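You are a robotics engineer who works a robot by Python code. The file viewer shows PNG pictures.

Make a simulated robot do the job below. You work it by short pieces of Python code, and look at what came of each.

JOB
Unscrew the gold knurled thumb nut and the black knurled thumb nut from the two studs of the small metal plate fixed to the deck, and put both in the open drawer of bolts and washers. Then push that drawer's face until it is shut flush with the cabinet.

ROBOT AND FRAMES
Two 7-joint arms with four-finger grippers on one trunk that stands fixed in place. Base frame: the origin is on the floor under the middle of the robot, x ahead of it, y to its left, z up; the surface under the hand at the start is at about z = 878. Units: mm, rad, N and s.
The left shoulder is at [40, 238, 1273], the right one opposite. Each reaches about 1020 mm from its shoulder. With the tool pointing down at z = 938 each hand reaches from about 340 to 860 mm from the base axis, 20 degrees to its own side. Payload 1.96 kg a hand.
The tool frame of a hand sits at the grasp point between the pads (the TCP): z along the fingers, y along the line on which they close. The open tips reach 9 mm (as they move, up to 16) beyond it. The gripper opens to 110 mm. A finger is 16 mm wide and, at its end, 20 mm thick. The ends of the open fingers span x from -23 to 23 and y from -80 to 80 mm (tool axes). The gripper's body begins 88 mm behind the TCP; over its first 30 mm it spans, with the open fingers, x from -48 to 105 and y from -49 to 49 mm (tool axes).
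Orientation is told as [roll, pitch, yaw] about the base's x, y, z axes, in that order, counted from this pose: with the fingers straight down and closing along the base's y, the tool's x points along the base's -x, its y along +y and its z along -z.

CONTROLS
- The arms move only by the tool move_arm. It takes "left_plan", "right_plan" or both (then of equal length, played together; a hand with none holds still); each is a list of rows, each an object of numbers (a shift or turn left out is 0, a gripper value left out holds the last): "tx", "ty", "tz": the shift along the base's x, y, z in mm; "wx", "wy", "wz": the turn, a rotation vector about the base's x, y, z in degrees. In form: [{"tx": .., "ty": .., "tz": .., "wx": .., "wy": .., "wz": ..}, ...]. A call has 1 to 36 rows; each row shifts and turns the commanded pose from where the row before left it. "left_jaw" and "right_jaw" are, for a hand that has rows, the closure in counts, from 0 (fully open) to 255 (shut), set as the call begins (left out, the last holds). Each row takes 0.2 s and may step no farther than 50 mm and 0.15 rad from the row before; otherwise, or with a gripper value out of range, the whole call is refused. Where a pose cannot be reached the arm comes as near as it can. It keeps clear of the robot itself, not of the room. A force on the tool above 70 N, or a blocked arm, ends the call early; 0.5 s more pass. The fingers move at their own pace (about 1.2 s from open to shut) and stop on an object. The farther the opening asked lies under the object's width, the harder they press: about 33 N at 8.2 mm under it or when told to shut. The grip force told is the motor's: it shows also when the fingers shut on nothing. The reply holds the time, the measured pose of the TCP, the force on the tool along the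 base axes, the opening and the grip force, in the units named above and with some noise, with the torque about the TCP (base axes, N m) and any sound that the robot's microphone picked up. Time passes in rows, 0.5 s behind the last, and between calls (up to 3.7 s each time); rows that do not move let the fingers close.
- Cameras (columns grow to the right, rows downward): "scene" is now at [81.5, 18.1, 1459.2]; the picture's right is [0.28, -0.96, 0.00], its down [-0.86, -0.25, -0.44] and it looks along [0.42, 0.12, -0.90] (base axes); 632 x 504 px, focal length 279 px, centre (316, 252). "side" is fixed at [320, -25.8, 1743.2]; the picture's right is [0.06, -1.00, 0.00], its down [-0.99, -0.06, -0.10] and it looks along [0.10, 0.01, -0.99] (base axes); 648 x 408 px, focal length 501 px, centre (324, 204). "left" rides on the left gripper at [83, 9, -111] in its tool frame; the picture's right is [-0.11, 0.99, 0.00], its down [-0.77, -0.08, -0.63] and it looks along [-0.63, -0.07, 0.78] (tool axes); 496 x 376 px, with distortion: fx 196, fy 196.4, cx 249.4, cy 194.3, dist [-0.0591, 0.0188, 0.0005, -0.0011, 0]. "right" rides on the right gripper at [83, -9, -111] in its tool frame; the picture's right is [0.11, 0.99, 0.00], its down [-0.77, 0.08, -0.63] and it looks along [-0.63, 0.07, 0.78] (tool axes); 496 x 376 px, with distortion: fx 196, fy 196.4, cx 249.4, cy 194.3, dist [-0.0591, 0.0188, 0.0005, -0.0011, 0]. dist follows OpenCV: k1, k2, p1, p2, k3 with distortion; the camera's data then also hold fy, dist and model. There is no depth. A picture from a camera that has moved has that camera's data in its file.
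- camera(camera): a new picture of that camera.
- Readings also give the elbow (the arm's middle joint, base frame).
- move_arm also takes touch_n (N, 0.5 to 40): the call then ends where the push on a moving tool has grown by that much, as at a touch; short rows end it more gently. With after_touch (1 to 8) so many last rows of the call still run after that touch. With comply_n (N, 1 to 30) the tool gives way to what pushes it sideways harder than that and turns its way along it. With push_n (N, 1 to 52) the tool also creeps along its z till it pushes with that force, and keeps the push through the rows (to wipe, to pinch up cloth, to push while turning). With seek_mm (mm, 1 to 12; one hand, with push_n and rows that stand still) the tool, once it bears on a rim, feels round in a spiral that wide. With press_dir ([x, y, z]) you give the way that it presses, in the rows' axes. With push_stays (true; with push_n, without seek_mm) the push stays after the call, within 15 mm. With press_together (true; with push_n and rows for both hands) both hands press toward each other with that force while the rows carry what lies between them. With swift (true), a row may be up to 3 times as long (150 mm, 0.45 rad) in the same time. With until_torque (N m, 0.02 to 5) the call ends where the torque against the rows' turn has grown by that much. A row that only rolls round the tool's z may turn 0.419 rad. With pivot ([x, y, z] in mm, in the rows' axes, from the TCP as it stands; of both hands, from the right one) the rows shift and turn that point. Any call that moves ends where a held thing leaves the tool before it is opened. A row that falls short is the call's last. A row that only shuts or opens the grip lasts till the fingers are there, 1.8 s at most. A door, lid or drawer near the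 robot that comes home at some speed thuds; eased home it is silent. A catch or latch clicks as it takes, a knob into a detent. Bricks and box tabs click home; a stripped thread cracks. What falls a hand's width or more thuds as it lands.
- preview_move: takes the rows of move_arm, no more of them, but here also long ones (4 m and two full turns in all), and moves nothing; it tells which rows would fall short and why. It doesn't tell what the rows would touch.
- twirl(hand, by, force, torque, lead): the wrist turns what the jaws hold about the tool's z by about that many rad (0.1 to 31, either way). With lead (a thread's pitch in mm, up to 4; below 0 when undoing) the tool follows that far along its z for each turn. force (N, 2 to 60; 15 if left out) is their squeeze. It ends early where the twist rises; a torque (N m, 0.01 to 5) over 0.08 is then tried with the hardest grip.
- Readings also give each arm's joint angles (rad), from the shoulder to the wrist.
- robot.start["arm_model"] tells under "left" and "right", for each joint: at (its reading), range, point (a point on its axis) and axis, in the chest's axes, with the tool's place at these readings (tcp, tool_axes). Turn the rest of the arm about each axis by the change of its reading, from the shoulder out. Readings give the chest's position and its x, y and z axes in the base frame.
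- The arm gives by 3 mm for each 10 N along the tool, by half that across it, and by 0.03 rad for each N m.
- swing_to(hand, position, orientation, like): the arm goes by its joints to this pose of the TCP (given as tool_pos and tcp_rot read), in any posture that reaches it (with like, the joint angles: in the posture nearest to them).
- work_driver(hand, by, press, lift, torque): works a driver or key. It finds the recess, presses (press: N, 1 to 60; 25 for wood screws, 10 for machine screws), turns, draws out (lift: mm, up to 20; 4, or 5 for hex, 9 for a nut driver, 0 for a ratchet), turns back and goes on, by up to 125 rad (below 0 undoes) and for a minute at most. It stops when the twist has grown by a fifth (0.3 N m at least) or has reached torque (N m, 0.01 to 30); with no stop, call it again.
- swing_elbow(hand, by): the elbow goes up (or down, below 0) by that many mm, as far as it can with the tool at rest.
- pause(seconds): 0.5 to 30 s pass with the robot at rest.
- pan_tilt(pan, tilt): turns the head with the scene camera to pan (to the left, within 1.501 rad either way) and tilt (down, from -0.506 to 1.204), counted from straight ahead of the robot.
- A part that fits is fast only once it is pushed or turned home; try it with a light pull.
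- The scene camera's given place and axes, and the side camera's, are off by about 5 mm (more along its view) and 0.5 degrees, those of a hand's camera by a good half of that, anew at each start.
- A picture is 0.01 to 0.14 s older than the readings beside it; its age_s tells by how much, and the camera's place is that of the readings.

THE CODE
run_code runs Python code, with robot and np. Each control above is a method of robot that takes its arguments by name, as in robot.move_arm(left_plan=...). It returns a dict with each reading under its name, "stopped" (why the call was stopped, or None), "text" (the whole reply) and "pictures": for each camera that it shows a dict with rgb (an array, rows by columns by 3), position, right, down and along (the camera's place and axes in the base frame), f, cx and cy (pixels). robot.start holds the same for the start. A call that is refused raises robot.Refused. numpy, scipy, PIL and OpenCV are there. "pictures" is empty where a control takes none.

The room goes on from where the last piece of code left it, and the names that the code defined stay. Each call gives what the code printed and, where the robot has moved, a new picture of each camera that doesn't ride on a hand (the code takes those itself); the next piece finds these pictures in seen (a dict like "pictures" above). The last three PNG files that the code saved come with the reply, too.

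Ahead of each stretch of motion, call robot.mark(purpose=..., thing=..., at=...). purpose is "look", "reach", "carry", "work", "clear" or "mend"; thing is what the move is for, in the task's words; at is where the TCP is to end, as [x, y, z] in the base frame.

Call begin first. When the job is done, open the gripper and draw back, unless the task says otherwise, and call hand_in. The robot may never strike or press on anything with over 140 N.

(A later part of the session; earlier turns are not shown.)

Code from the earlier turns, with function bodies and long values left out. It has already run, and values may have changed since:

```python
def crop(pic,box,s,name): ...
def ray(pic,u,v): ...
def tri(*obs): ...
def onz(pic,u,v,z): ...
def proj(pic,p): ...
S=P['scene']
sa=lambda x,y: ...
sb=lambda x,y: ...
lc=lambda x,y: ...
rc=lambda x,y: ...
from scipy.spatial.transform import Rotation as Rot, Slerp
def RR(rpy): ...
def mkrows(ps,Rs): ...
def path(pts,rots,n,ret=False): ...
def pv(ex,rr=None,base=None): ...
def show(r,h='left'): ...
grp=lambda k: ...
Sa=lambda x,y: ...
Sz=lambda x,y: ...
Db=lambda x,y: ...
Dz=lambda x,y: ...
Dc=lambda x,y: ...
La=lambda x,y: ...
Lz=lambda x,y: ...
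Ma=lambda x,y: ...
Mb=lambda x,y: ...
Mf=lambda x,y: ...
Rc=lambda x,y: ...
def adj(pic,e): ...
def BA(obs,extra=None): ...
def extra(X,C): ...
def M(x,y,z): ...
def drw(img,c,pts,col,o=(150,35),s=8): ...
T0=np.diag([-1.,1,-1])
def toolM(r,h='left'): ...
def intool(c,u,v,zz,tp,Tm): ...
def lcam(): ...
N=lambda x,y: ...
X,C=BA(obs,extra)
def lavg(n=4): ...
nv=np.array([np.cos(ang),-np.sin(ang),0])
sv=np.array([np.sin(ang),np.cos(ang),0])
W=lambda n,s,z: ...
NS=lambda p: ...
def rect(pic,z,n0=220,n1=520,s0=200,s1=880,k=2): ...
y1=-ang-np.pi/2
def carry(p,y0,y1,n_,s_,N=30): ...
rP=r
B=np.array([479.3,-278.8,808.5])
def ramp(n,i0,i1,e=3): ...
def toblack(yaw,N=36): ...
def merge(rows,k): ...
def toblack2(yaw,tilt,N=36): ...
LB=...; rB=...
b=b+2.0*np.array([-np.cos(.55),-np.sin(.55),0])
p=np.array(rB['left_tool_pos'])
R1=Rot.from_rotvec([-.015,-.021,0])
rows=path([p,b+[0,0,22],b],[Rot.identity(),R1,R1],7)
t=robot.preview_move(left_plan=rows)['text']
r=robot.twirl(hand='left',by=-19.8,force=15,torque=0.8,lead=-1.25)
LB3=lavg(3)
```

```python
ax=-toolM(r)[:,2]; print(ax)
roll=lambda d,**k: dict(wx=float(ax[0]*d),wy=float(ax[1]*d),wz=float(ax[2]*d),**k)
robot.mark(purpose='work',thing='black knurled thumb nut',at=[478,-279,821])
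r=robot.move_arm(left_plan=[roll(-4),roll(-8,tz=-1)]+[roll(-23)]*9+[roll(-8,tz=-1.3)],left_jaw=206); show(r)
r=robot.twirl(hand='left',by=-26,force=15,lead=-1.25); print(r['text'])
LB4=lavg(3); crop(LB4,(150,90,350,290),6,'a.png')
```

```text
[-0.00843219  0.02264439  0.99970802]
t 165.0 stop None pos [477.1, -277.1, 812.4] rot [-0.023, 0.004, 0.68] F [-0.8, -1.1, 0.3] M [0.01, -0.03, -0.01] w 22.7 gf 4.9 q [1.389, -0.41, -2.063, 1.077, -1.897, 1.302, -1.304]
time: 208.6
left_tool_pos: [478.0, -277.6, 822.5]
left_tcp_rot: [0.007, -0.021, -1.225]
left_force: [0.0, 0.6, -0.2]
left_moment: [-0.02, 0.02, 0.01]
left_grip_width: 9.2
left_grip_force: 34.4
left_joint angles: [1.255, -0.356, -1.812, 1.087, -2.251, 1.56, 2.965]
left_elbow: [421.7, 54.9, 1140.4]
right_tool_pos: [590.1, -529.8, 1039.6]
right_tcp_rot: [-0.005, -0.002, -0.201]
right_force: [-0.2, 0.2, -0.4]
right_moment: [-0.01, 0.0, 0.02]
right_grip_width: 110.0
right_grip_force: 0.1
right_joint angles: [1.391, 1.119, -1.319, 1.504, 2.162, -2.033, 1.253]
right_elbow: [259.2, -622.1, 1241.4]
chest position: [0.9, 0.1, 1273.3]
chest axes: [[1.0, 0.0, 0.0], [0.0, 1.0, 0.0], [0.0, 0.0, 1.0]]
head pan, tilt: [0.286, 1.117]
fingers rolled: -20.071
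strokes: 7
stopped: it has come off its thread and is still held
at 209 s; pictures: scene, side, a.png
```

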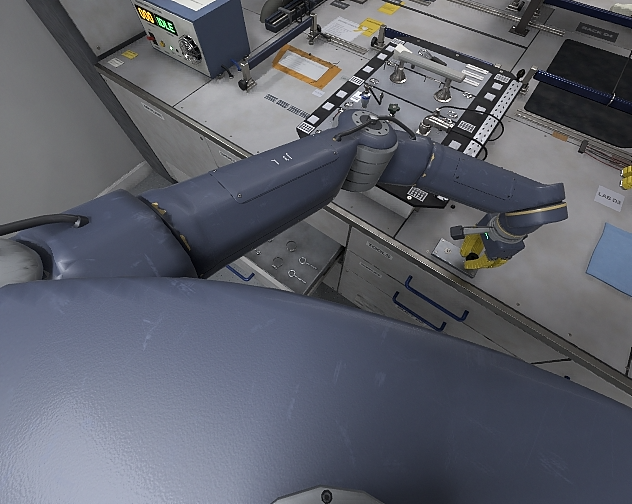

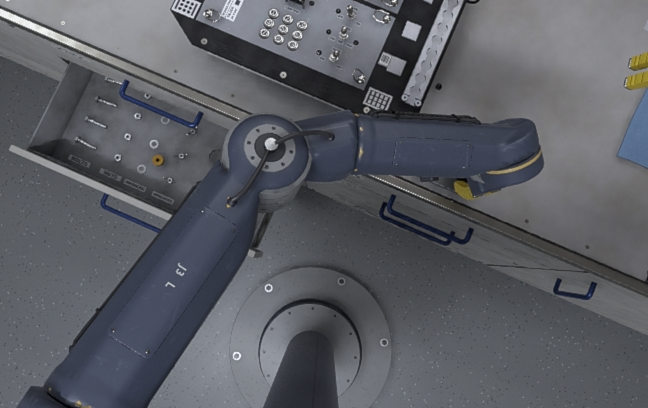

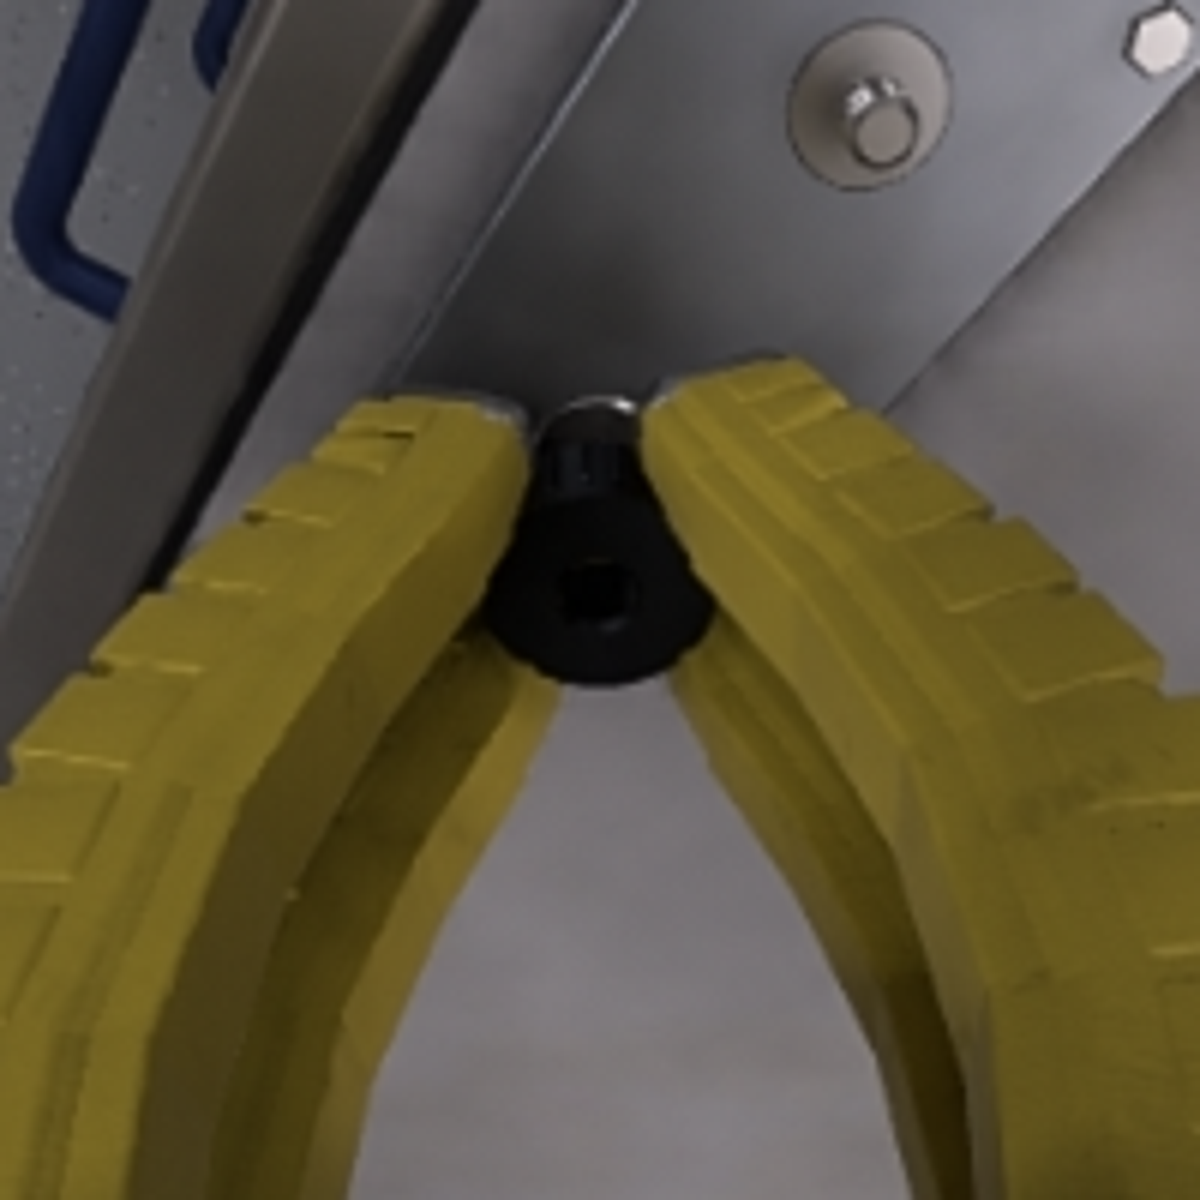

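```python
rK=r
ob=[(338,434.3,23),(426,437.2,22),(313,438,9),(411,417,10),(400.7,360.4,15),(333.2,360.7,15),(355,571,15),(393.7,605,11),(324,605,11)]
ob+=[(401+(346-s)*.08,s,3.5) for s in range(292,348,4)]+[(332,s,3.5) for s in range(292,348,4)]
ob+=[(323.2,523.4,8),(392.6,523.2,8)]+[(323.2,523.4+t,2) for t in range(-17,18,2)]+[(392.6-.5*t,523.2+.866*t,2) for t in range(-17,18,2)]
ob=np.array(ob); res=[]
for n_ in range(335,378,2):
  for s_ in range(312,590,2):
    for da in range(-20,21,5):
        a=np.radians(da); Rm=np.array([[np.cos(a),-np.sin(a)],[np.sin(a),np.cos(a)]])
        f=np.array([(sy*y,sx*15) for sx in(-1,1) for sy in (-1,1) for y in (13,24)]+[(0,0)])@Rm.T+[n_,s_]; fr=np.array([8]*8+[15])
        res.append(((np.linalg.norm(f[:,None]-ob[None,:,:2],axis=2)-fr[:,None]-ob[None,:,2]).min().round(1),n_,s_,da))
res.sort(reverse=True); print(res[:12]); print([q for q in res if q[3]==0][:6]); print([q for q in res if q[2]<340][:3])
```

```text
[(np.float64(10.2), 365, 484, -20), (np.float64(10.1), 371, 482, -20), (np.float64(10.0), 373, 482, -20), (np.float64(9.8), 363, 484, -20), (np.float64(9.7), 367, 484, -20), (np.float64(9.6), 363, 486, -20), (np.float64(9.4), 369, 482, -20), (np.float64(9.4), 361, 486, -20), (np.float64(9.4), 361, 484, -20), (np.float64(9.3), 375, 480, -20), (np.float64(9.1), 373, 480, -20), (np.float64(9.1), 369, 484, -20)]
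[(np.float64(5.7), 363, 486, 0), (np.float64(5.0), 363, 488, 0), (np.float64(4.8), 361, 486, 0), (np.float64(4.2), 365, 486, 0), (np.float64(4.2), 361, 488, 0), (np.float64(3.9), 367, 484, 0)]
[(np.float64(-0.5), 367, 318, 0), (np.float64(-0.5), 367, 316, 0), (np.float64(-0.5), 367, 314, 0)]
at 209 s; pictures: none, as the robot has not moved
```

```python
p=np.array(rK['left_tool_pos']); R0_=RR(rK['left_tcp_rot']); y2=y1-np.radians(15); Re=RR([0,0,y2]); sl=Slerp([0,1],Rot.concatenate([R0_,Re]))
a=NS(p)
rows,ps,rs=path([p,p+[0,0,32],W(450,0,868),W(358,230,795),W(360,467,640),W(363,485,500)],[sl(0),sl(0),sl(.25),sl(.8),sl(1),sl(1)],27,True)
print(np.array([NS(q) for q in ps]).round().astype(int).tolist())
t=robot.preview_move(left_plan=rows+[dict(tz=-30)])['text']; print(t)
if t.startswith('every'):
    robot.mark(purpose='carry',thing='black knurled thumb nut',at=W(363,485,477).round().tolist())
    r=robot.move_arm(left_plan=rows); show(r); print(NS(r['left_tool_pos']),NS(r['left_elbow']))
    LB5=lavg(3); LB5['rgb']=(255*(LB5['rgb']/255)**.7).astype(np.uint8); crop(LB5,(0,0,496,376),3,'a.png')
    for n in ('wing1','wing2','clip1','clip2','eye1','eye2'): print(n,(proj(LB5,X[n])*3).round())
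```

```text
[[544, -98, 822], [544, -98, 829], [544, -98, 846], [543, -98, 857], [527, -85, 862], [497, -58, 866], [464, -22, 868], [445, 11, 868], [431, 45, 864], [416, 79, 856], [402, 113, 845], [389, 148, 832], [376, 181, 817], [364, 213, 803], [354, 245, 788], [348, 280, 773], [346, 319, 756], [347, 358, 736], [350, 395, 716], [354, 427, 693], [358, 452, 669], [360, 466, 642], [361, 474, 612], [362, 479, 579], [363, 483, 548], [363, 484, 522], [363, 485, 506], [363, 485, 500]]
every row is in reach
t 214.5 stop None pos [506.2, 332.8, 500.9] rot [0.003, 0.001, -2.178] F [-0.6, 0.1, 0.2] M [0.0, -0.01, 0.02] w 8.7 gf 34.9 q [0.911, 0.52, -2.065, 0.998, -1.927, 0.686, 1.518]
[362.8 485.1 500.9] [ 179.   523.5 1017.3]
wing1 [557. 423.]
wing2 [816. 324.]
clip1 [1001.  556.]
clip2 [738. 637.]
eye1 [955. 720.]
eye2 [792. 756.]
at 214 s; pictures: scene, side, a.png
```

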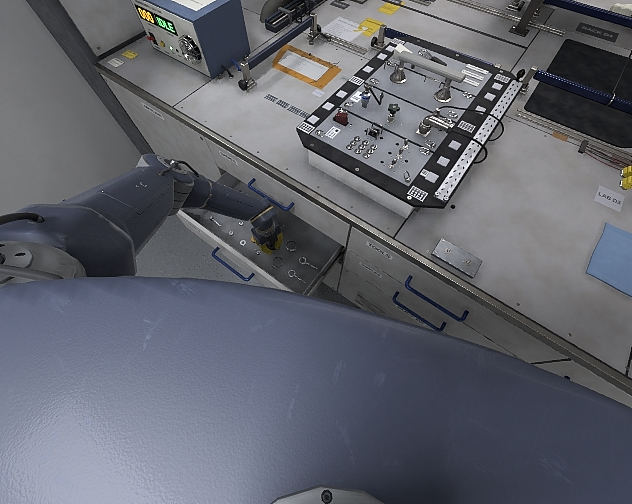

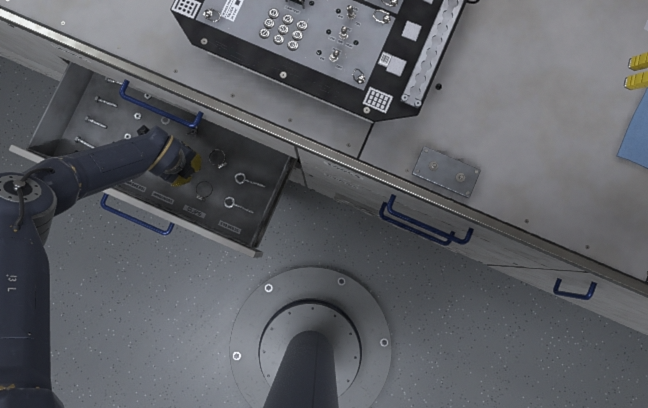

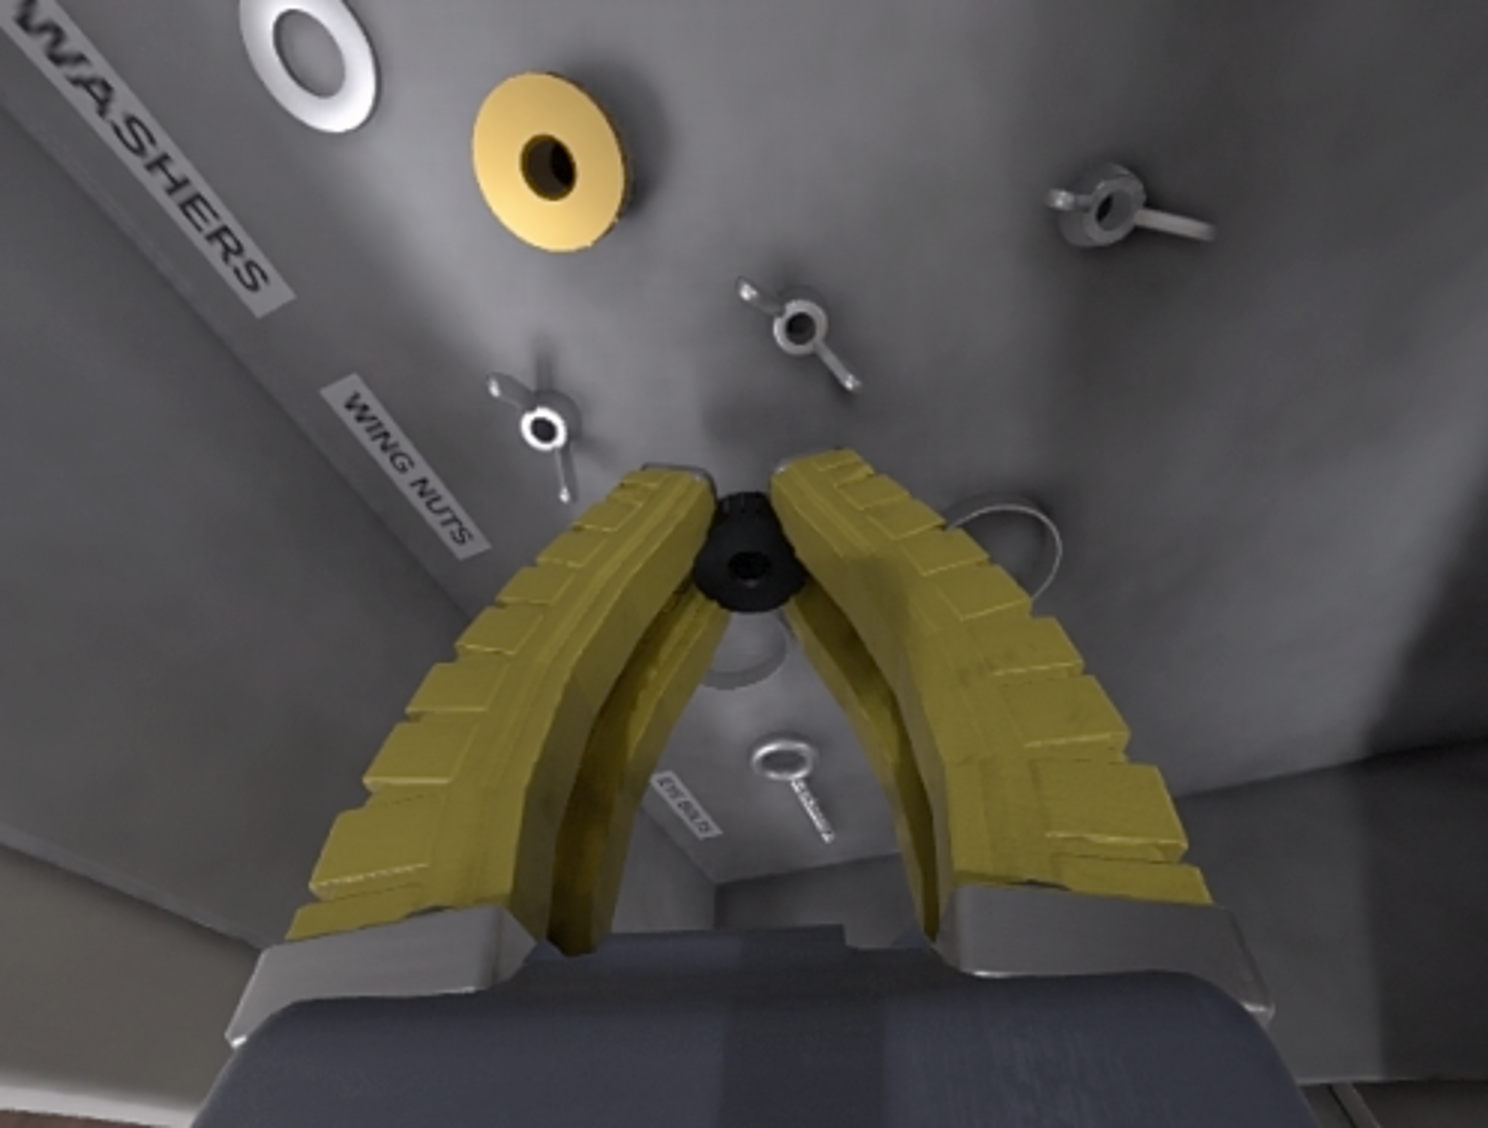

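```python
d=-1.0*nv
r=robot.move_arm(left_plan=[dict(tz=-5,tx=float(d[0]),ty=float(d[1]))]*3+[dict(tz=-3.5)]+[dict(tz=-2)]*6,touch_n=3); show(r)
if r['stopped'] and r['left_tool_pos'][2]<481:
    robot.mark(purpose='clear',thing='black knurled thumb nut',at=r['left_tool_pos'])
    r=robot.move_arm(left_plan=[{}],left_jaw=202); show(r)
rQ=r
LB6=lavg(3); LB6['rgb']=(255*(LB6['rgb']/255)**.7).astype(np.uint8); crop(LB6,(0,0,496,376),3,'a.png')
crop(S,(165,170,330,305),8,'b.png')
```

```text
t 216.6 stop stopped in row 8 (left hand): the force on the tool changed by as much as was asked; the commanded pose now lies on the row's line, as far along as the tool got pos [503.1, 331.9, 477.5] rot [0.001, 0.001, -2.178] F [-0.3, -0.2, -0.8] M [0.03, 0.02, 0.04] w 9.3 gf 34.3 q [0.855, 0.48, -2.035, 0.89, -1.871, 0.665, 1.438]
t 217.2 stop None pos [503.1, 332.0, 477.5] rot [0.001, 0.001, -2.178] F [0.3, -0.1, 1.0] M [0.01, 0.02, -0.01] w 23.6 gf 4.7 q [0.855, 0.48, -2.035, 0.89, -1.871, 0.665, 1.436]
at 217 s; pictures: scene, side, a.png, b.png
```

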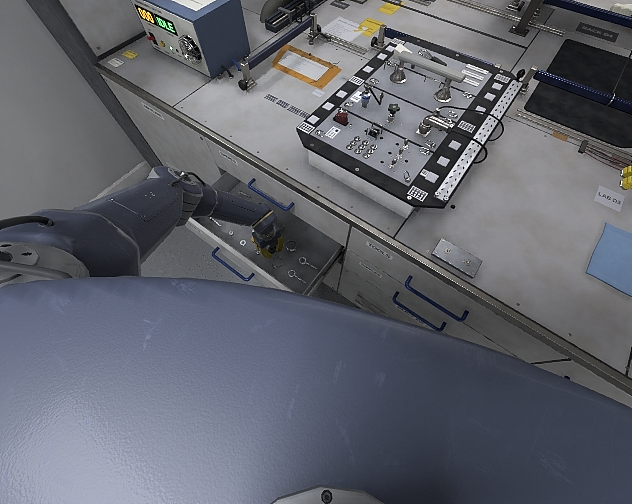

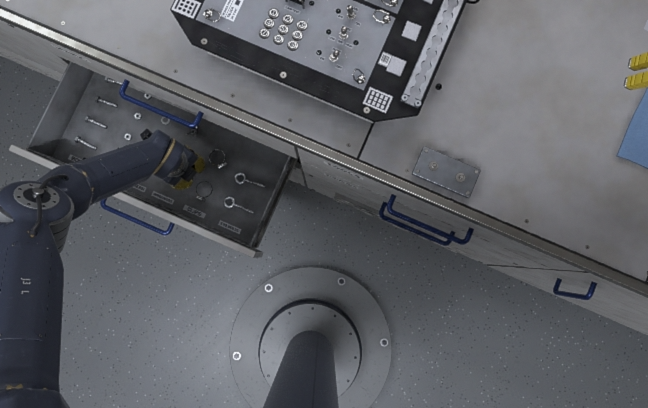

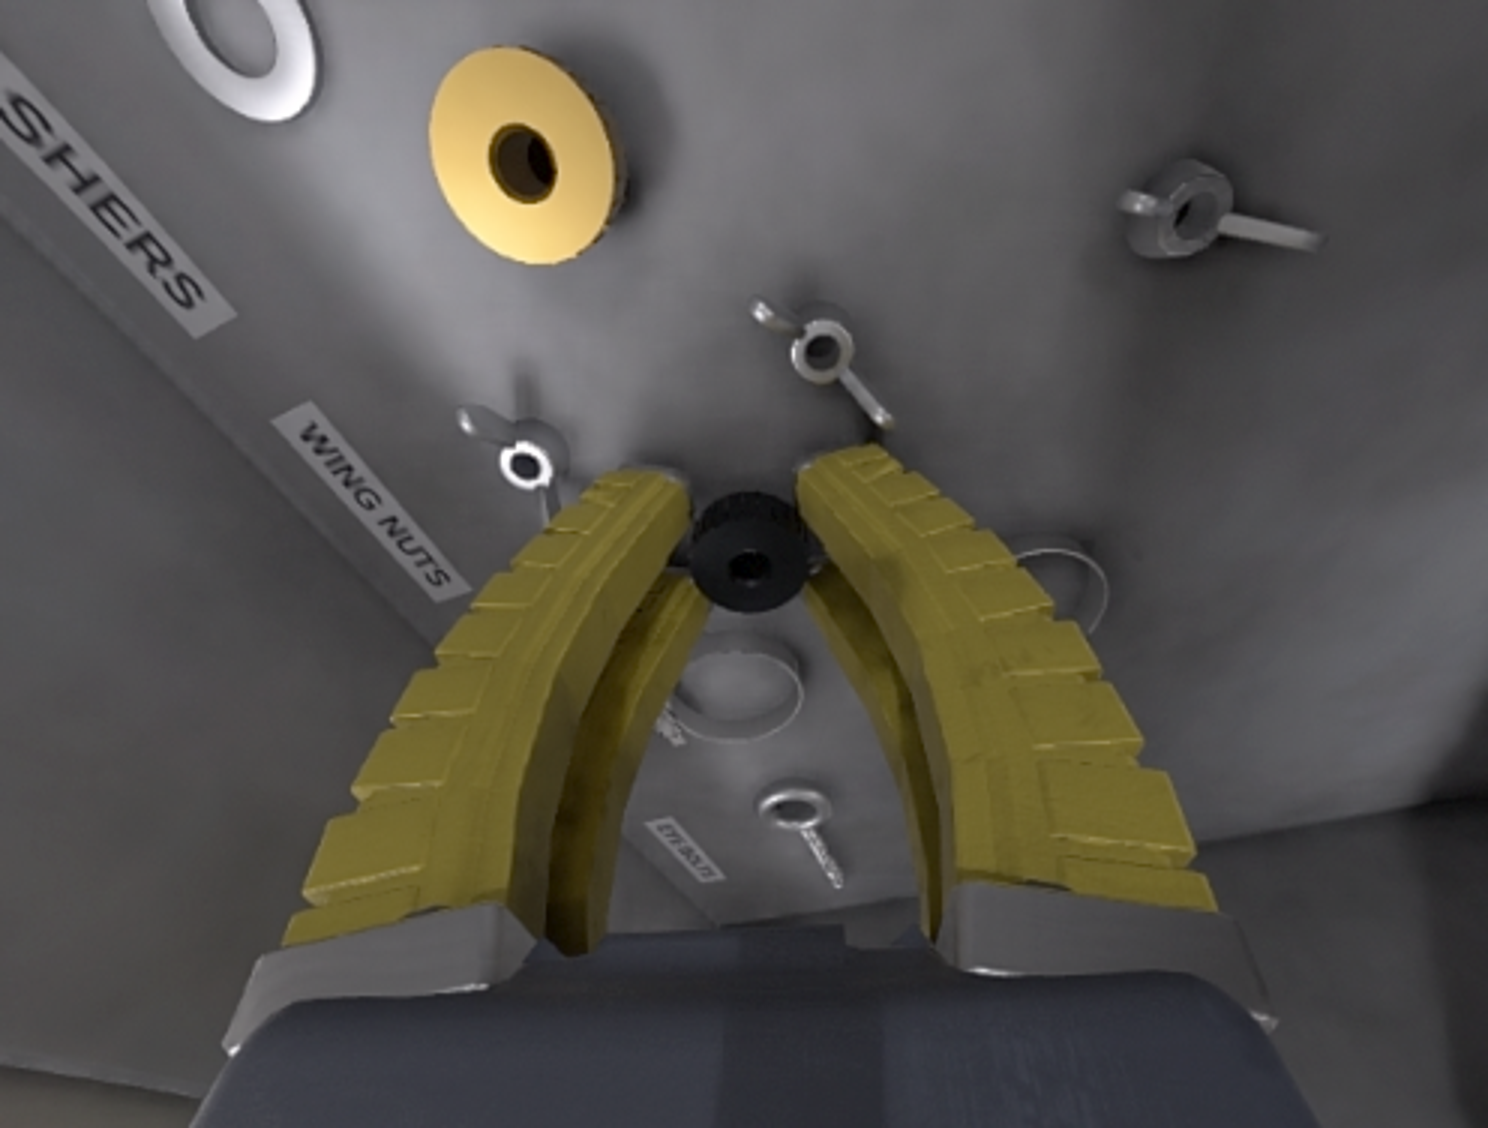

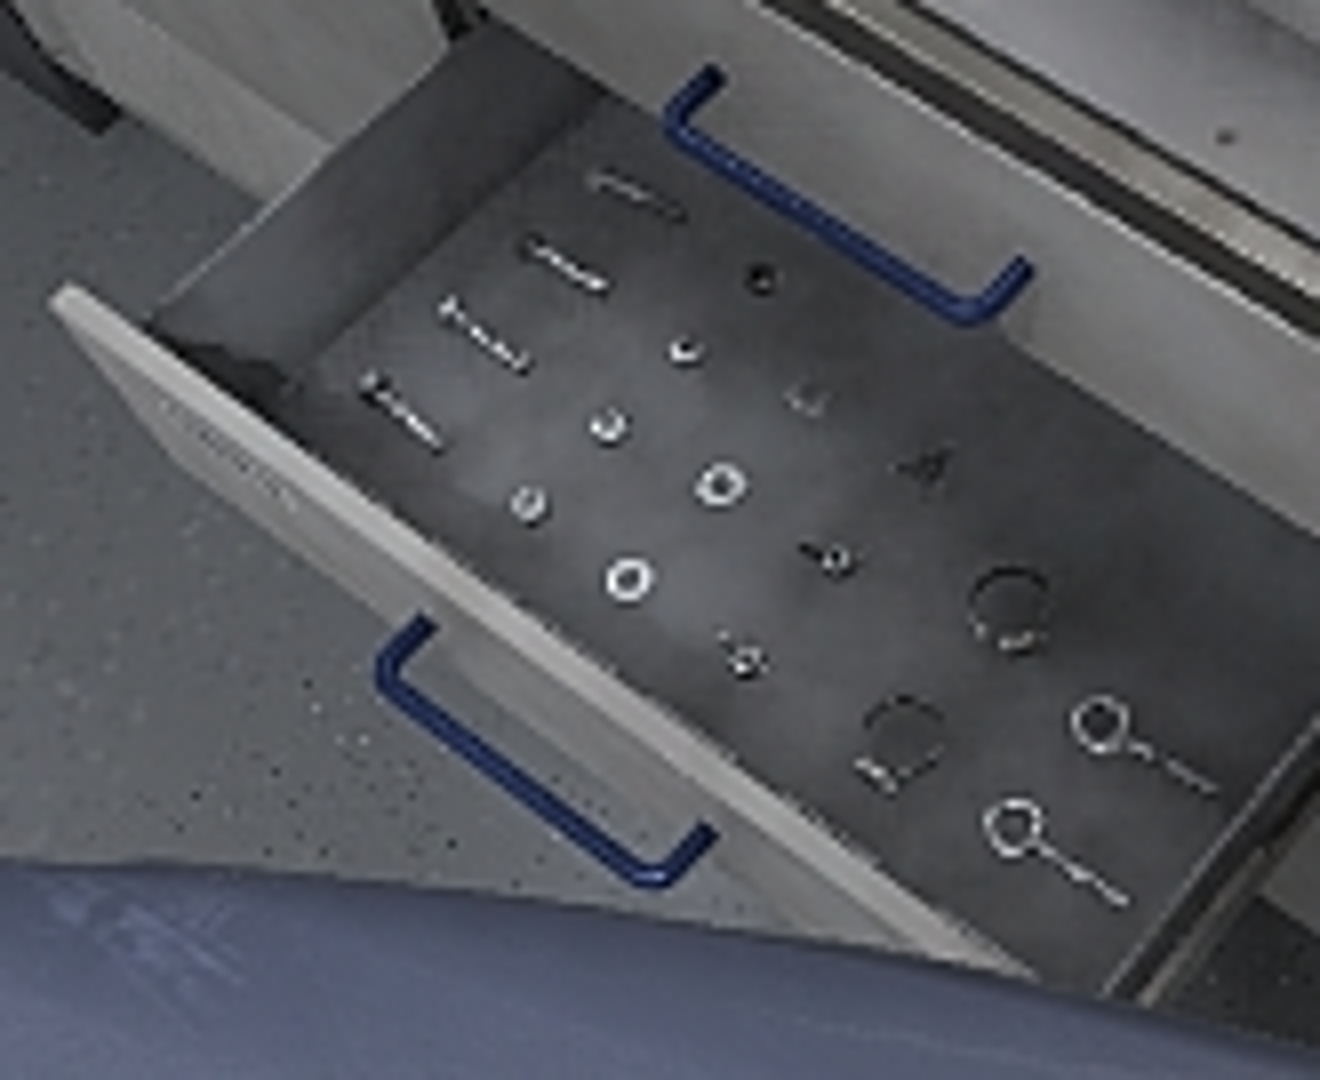

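```python
p=np.array(rQ['left_tool_pos']); Ra=RR(rQ['left_tcp_rot'])
Rpush=Rot.from_rotvec(-sv*np.radians(55))*RR([0,0,y1]); print((Rpush.as_matrix()@T0)[:,2],nv)
sl=Slerp([0,1],Rot.concatenate([Ra,Rpush]))
rows,ps,rs=path([p,p+[0,0,45],W(335,470,622),W(245,430,645),W(182,404,602),W(190,400,546)],[sl(0),sl(0),sl(.2),sl(.6),sl(.92),sl(1)],20,True)
print(np.array([NS(q) for q in ps]).round().astype(int).tolist(), max(np.linalg.norm([q['wx'],q['wy'],q['wz']]) for q in rows))
push=lambda d: dict(tx=float(nv[0]*d),ty=float(nv[1]*d))
t=robot.preview_move(left_plan=rows+[push(29)]*10)['text']; print(t)
if t.startswith('every'):
    robot.mark(purpose='reach',thing="drawer's face",at=W(190,400,546).round().tolist())
    r=robot.move_arm(left_plan=rows); show(r); print(NS(r['left_tool_pos']),r['left_elbow'])
    LD=lavg(2); crop(LD,(0,0,496,376),3,'a.png')
```

```text
[ 0.77031975 -0.27859926 -0.57357644] [ 0.94038678 -0.3401069   0.        ]
[[360, 483, 478], [360, 483, 482], [360, 483, 496], [360, 483, 516], [359, 483, 542], [354, 480, 573], [346, 476, 601], [337, 471, 619], [326, 466, 628], [310, 458, 634], [290, 449, 640], [269, 440, 643], [249, 432, 645], [231, 424, 643], [210, 416, 634], [192, 409, 621], [182, 404, 606], [183, 403, 588], [185, 401, 567], [188, 400, 552], [190, 400, 546]] 4.545497422255738
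left hand would fall short: row 10, 11, 12, 13, 14, 15, 16, 17 (row 10: joint 5 at its end (1 is at the shoulder); short by 8.0 mm and 0.035 rad; another posture of the arm reaches the last pose)
at 217 s; pictures: scene, side
```

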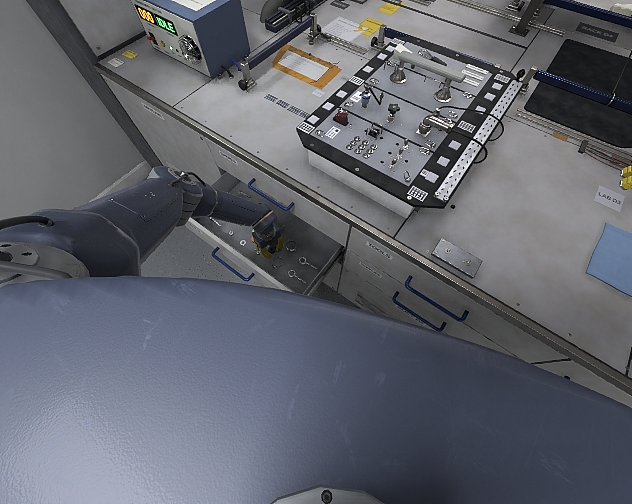

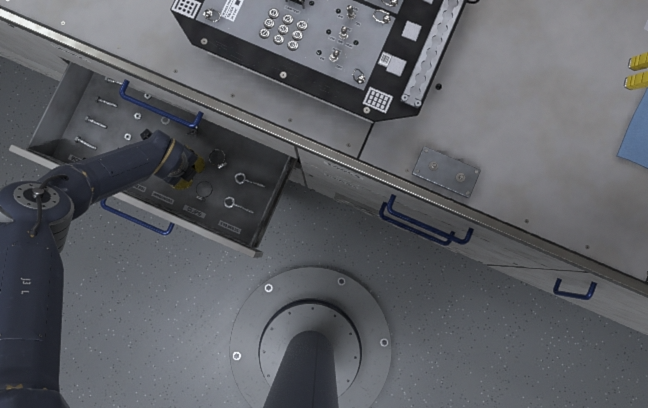

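```python
def Rtilt(t,az=0): return RR([0,0,np.radians(az)])*Rot.from_rotvec(-sv*np.radians(t))*RR([0,0,y1])
def toface(t,az,s_,fr=(.2,.6,.92),N=20):
    sl=Slerp([0,1],Rot.concatenate([Ra,Rtilt(t,az)])); s0=483
    f=lambda k: s0+(s_-s0)*k
    return path([p,p+[0,0,45],W(335,f(.15),622),W(245,f(.64),645),W(180,f(.95),602),W(186,s_,546)],[sl(0),sl(0),sl(fr[0]),sl(fr[1]),sl(fr[2]),sl(1)],N)
for t_,az,s_,fr in [(55,0,400,(.05,.3,.75)),(45,0,400,(.2,.6,.92)),(45,0,400,(.05,.3,.75)),(35,0,400,(.2,.6,.92)),(35,0,400,(.05,.3,.75)),(45,20,390,(.2,.6,.92)),(45,-20,390,(.2,.6,.92)),(45,0,690,(.2,.6,.92)),(45,0,320,(.2,.6,.92))]:
    print(t_,az,s_,fr,robot.preview_move(left_plan=toface(t_,az,s_,fr)+[push(29)]*10)['text'][:170])
```

```text
55 0 400 (0.05, 0.3, 0.75) left hand would fall short: row 10, 11, 12, 13, 14, 15, 16, 17, 18, 19 (row 10: joint 5 at its end (1 is at the shoulder); short by 6.0 mm and 0.017 rad; another posture 
45 0 400 (0.2, 0.6, 0.92) left hand would fall short: row 11, 12, 13, 14, 15, 16, 17 (row 11: joint 5 at its end (1 is at the shoulder); short by 15.0 mm and 0.035 rad; another posture of the arm 
45 0 400 (0.05, 0.3, 0.75) left hand would fall short: row 12, 13, 14, 15, 16, 17, 18, 19 (row 12: joint 5 at its end (1 is at the shoulder); short by 20.0 mm and 0.07 rad; another posture of the a
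35 0 400 (0.2, 0.6, 0.92) left hand would fall short: row 12, 13, 14, 15, 16, 17 (row 12: joint 5 at its end (1 is at the shoulder); short by 23.0 mm and 0.052 rad; another posture of the arm reac
35 0 400 (0.05, 0.3, 0.75) left hand would fall short: row 13, 14, 15, 16, 17, 18, 19 (row 13: joint 5 at its end (1 is at the shoulder); short by 13.0 mm and 0.052 rad; another posture of the arm 
45 20 390 (0.2, 0.6, 0.92) left hand would fall short: row 10, 11, 12, 13, 14, 15, 16, 17, 18, 19 (row 10: joint 5 at its end (1 is at the shoulder); short by 19.0 mm and 0.07 rad; another posture 
45 -20 390 (0.2, 0.6, 0.92) every row is in reach
45 0 690 (0.2, 0.6, 0.92) left hand would fall short: row 29, 30 (row 29: the arm is stretched; short by 18.0 mm and 0.0 rad; no clear posture reaches the last pose from here)
45 0 320 (0.2, 0.6, 0.92) left hand would fall short: row 10, 11, 12, 13, 14, 15, 16, 17, 18, 19 (row 10: joint 5 at its end (1 is at the shoulder); short by 7.0 mm and 0.017 rad; another posture
at 217 s; pictures: scene, side
```

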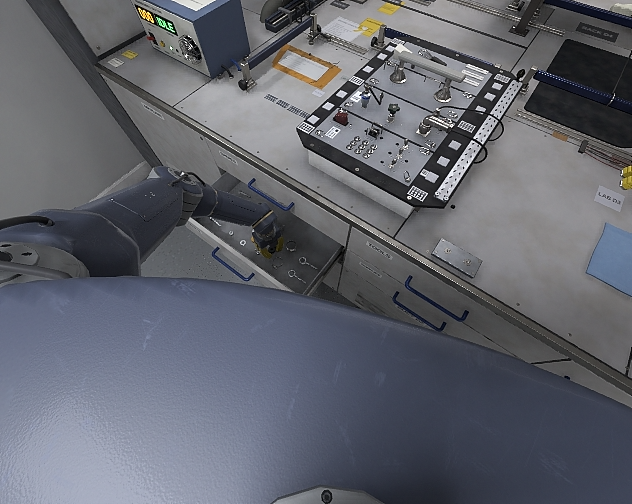

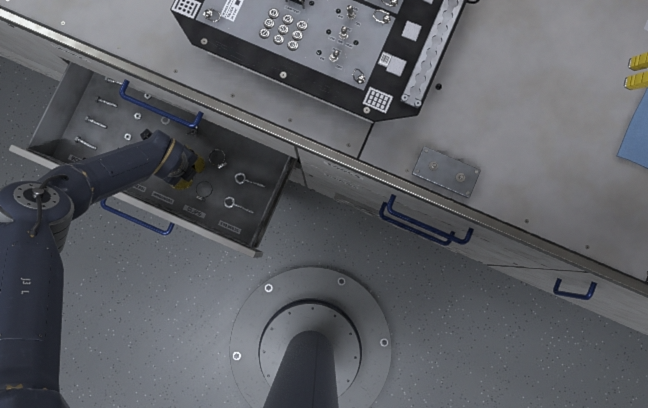

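```python
def Rtilt(t,az=0):
    z=(RR([0,0,np.radians(az)])*Rot.from_rotvec(-sv*np.radians(t))).apply([0,0,-1.])
    x=np.cross(z,nv); x/=np.linalg.norm(x); x*=np.sign(x@sv)
    return Rot.from_matrix(np.c_[x,np.cross(z,x),z]@T0)
ok=[]
for cand in [(52,-22,385),(52,-26,385),(48,-22,385),(45,-20,390)]:
    t=robot.preview_move(left_plan=toface(*cand,N=19)+[push(29)]*10)['text']; print(cand,t[:150])
    if t.startswith('every'): ok.append(cand)
if ok:
    cand=ok[0]; print([NS(100*c) for c in (Rtilt(*cand[:2]).as_matrix()@T0).T])
    robot.mark(purpose='reach',thing="drawer's face",at=W(186,cand[2],546).round().tolist())
    r=robot.move_arm(left_plan=toface(*cand,N=19)); show(r); print(NS(r['left_tool_pos']),r['left_elbow'])
    LD=lavg(2); crop(LD,(0,0,496,376),3,'a.png')
```

```text
(52, -22, 385) every row is in reach
(52, -26, 385) every row is in reach
(48, -22, 385) every row is in reach
(45, -20, 390) every row is in reach
[array([  0. ,  90.2, -43.2]), array([68.3, 31.6, 65.9]), array([ 73.1, -29.5, -61.6])]
t 221.6 stop None pos [305.8, 300.2, 546.4] rot [0.818, -0.446, -1.923] F [-0.4, 0.3, 0.5] M [-0.04, 0.02, -0.02] w 23.6 gf 4.6 q [-0.161, 0.843, -0.922, 1.48, -2.512, -0.197, 2.126]
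[185.5 386.3 546.4] [9.4, 551.2, 959.1]
at 222 s; pictures: scene, side, a.png
```

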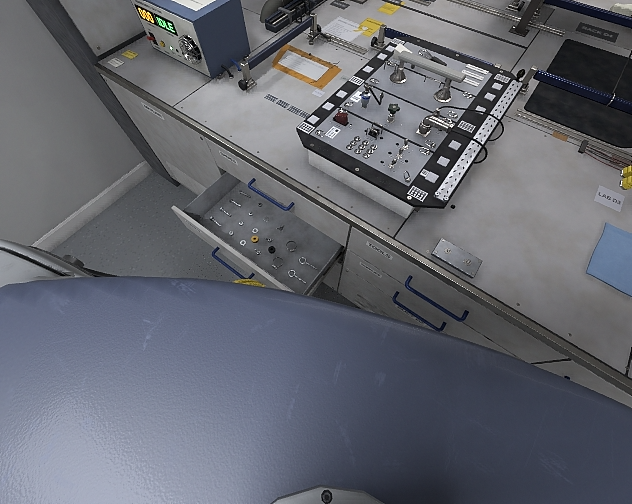

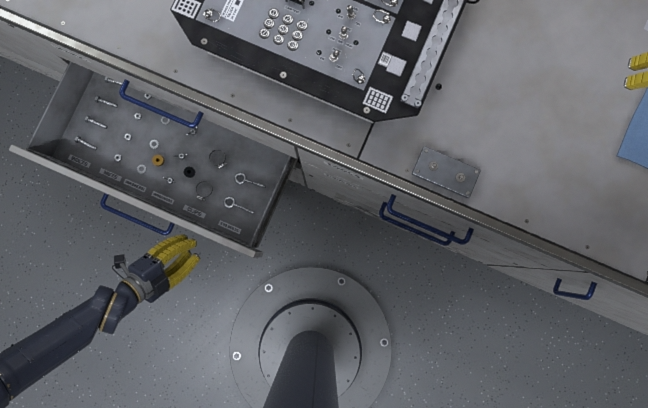

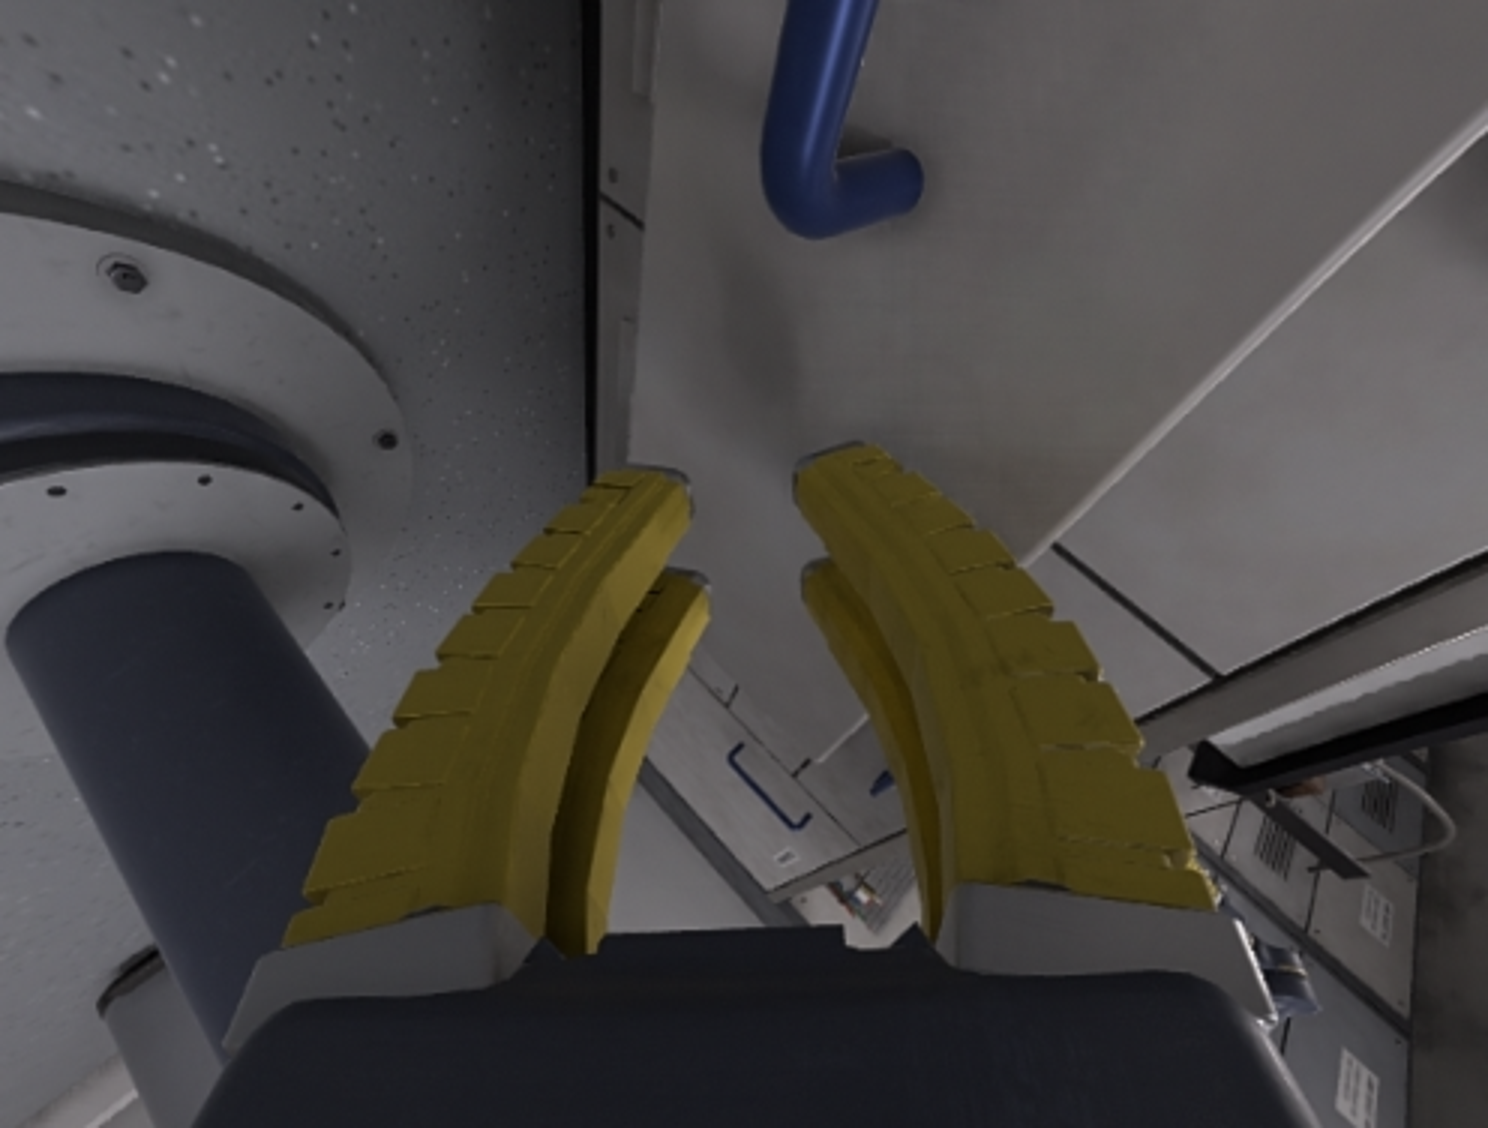

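```python
steps=[4,7,7,6,6,6,8,11,14]+[16]*10+[13,10,7,4]; print(sum(steps))
rows=[push(d) for d in steps]
t=robot.preview_move(left_plan=rows+[push(10)]*3)['text']; print(t)
if t.startswith('every'):
    robot.mark(purpose='work',thing="drawer's face",at=W(466,386,546).round().tolist())
    r=robot.move_arm(left_plan=rows,left_jaw=255); show(r); print(NS(r['left_tool_pos'])); print([l for l in r['text'].split('\n') if 'sound' in l])
    LD=lavg(2); crop(LD,(0,0,496,376),3,'a.png')
```

```text
263
every row is in reach
t 226.5 stop None pos [554.0, 210.5, 546.9] rot [0.821, -0.444, -1.923] F [-2.4, 0.1, 2.2] M [-0.03, -0.05, -0.03] w 0.0 gf 24.4 q [0.504, 0.609, -1.415, 1.108, -2.365, -0.126, 2.306]
[449.4 386.4 546.9]
[]
at 226 s; pictures: scene, side, a.png
```

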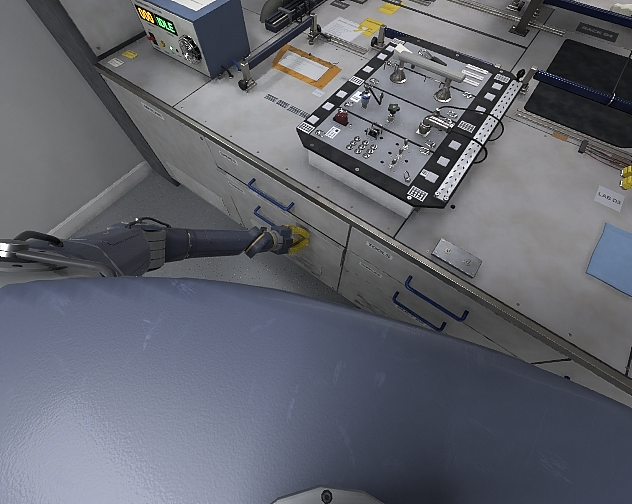

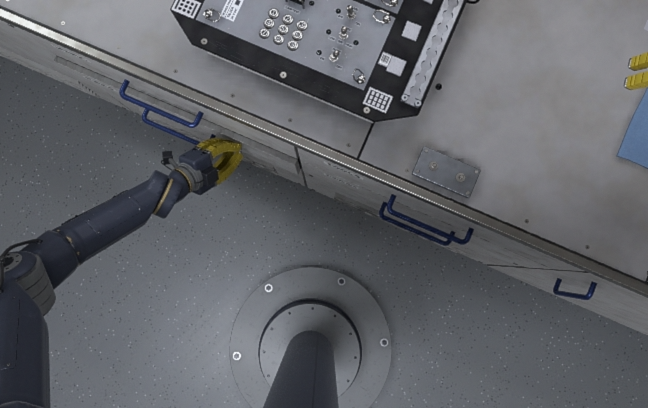

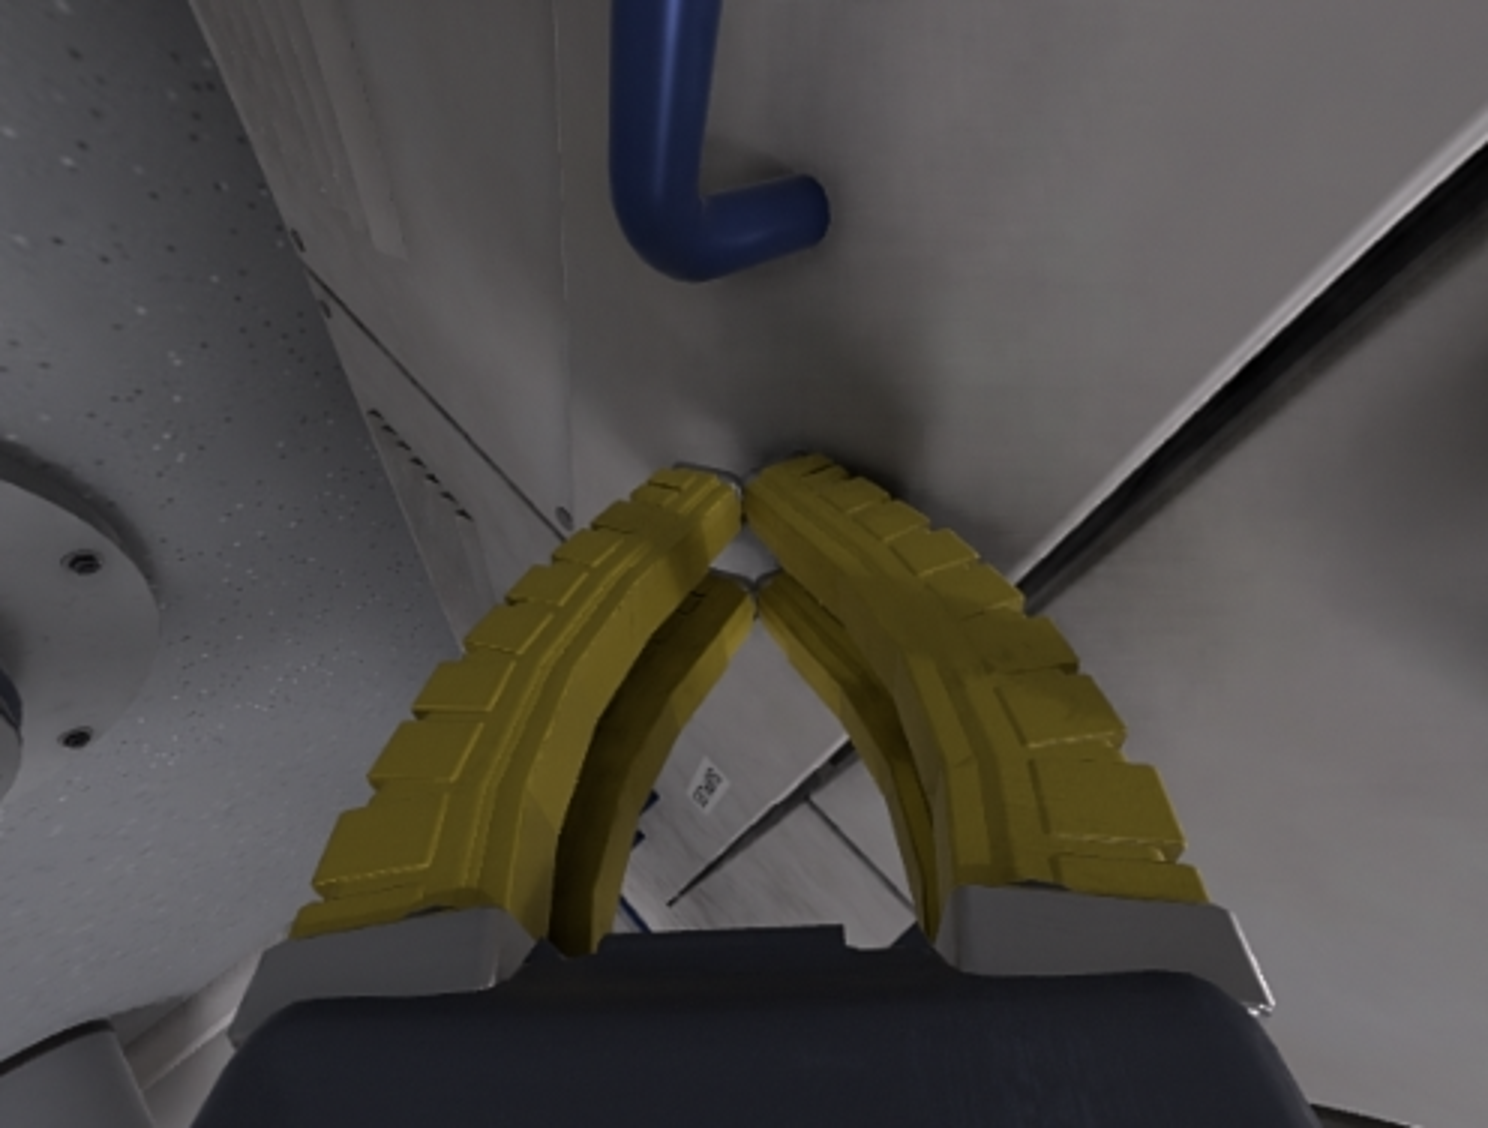

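```python
r=robot.move_arm(left_plan=[push(3.5)]*3+[push(2)]*11,touch_n=14); show(r); print(NS(r['left_tool_pos'])); print([l for l in r['text'].split('\n') if 'sound' in l or 'hear' in l])
LE=lavg(3); crop(LE,(0,0,496,376),3,'a.png')
sd=robot.camera(camera='side')['pictures']['side']; crop(sd,(40,40,490,260),3,'b.png')
```

```text
t 228.9 stop stopped in row 10 (left hand): the force on the tool changed by as much as was asked; the commanded pose now lies on the row's line, as far along as the tool got pos [566.9, 205.3, 545.5] rot [0.819, -0.445, -1.923] F [-2.3, 1.4, 0.4] M [-0.05, 0.03, 0.02] w 0.0 gf 25.4 q [0.545, 0.583, -1.468, 1.065, -2.337, -0.145, 2.328]
[463.3 385.9 545.5]
['heard: click']
at 229 s; pictures: scene, side, a.png, b.png
```

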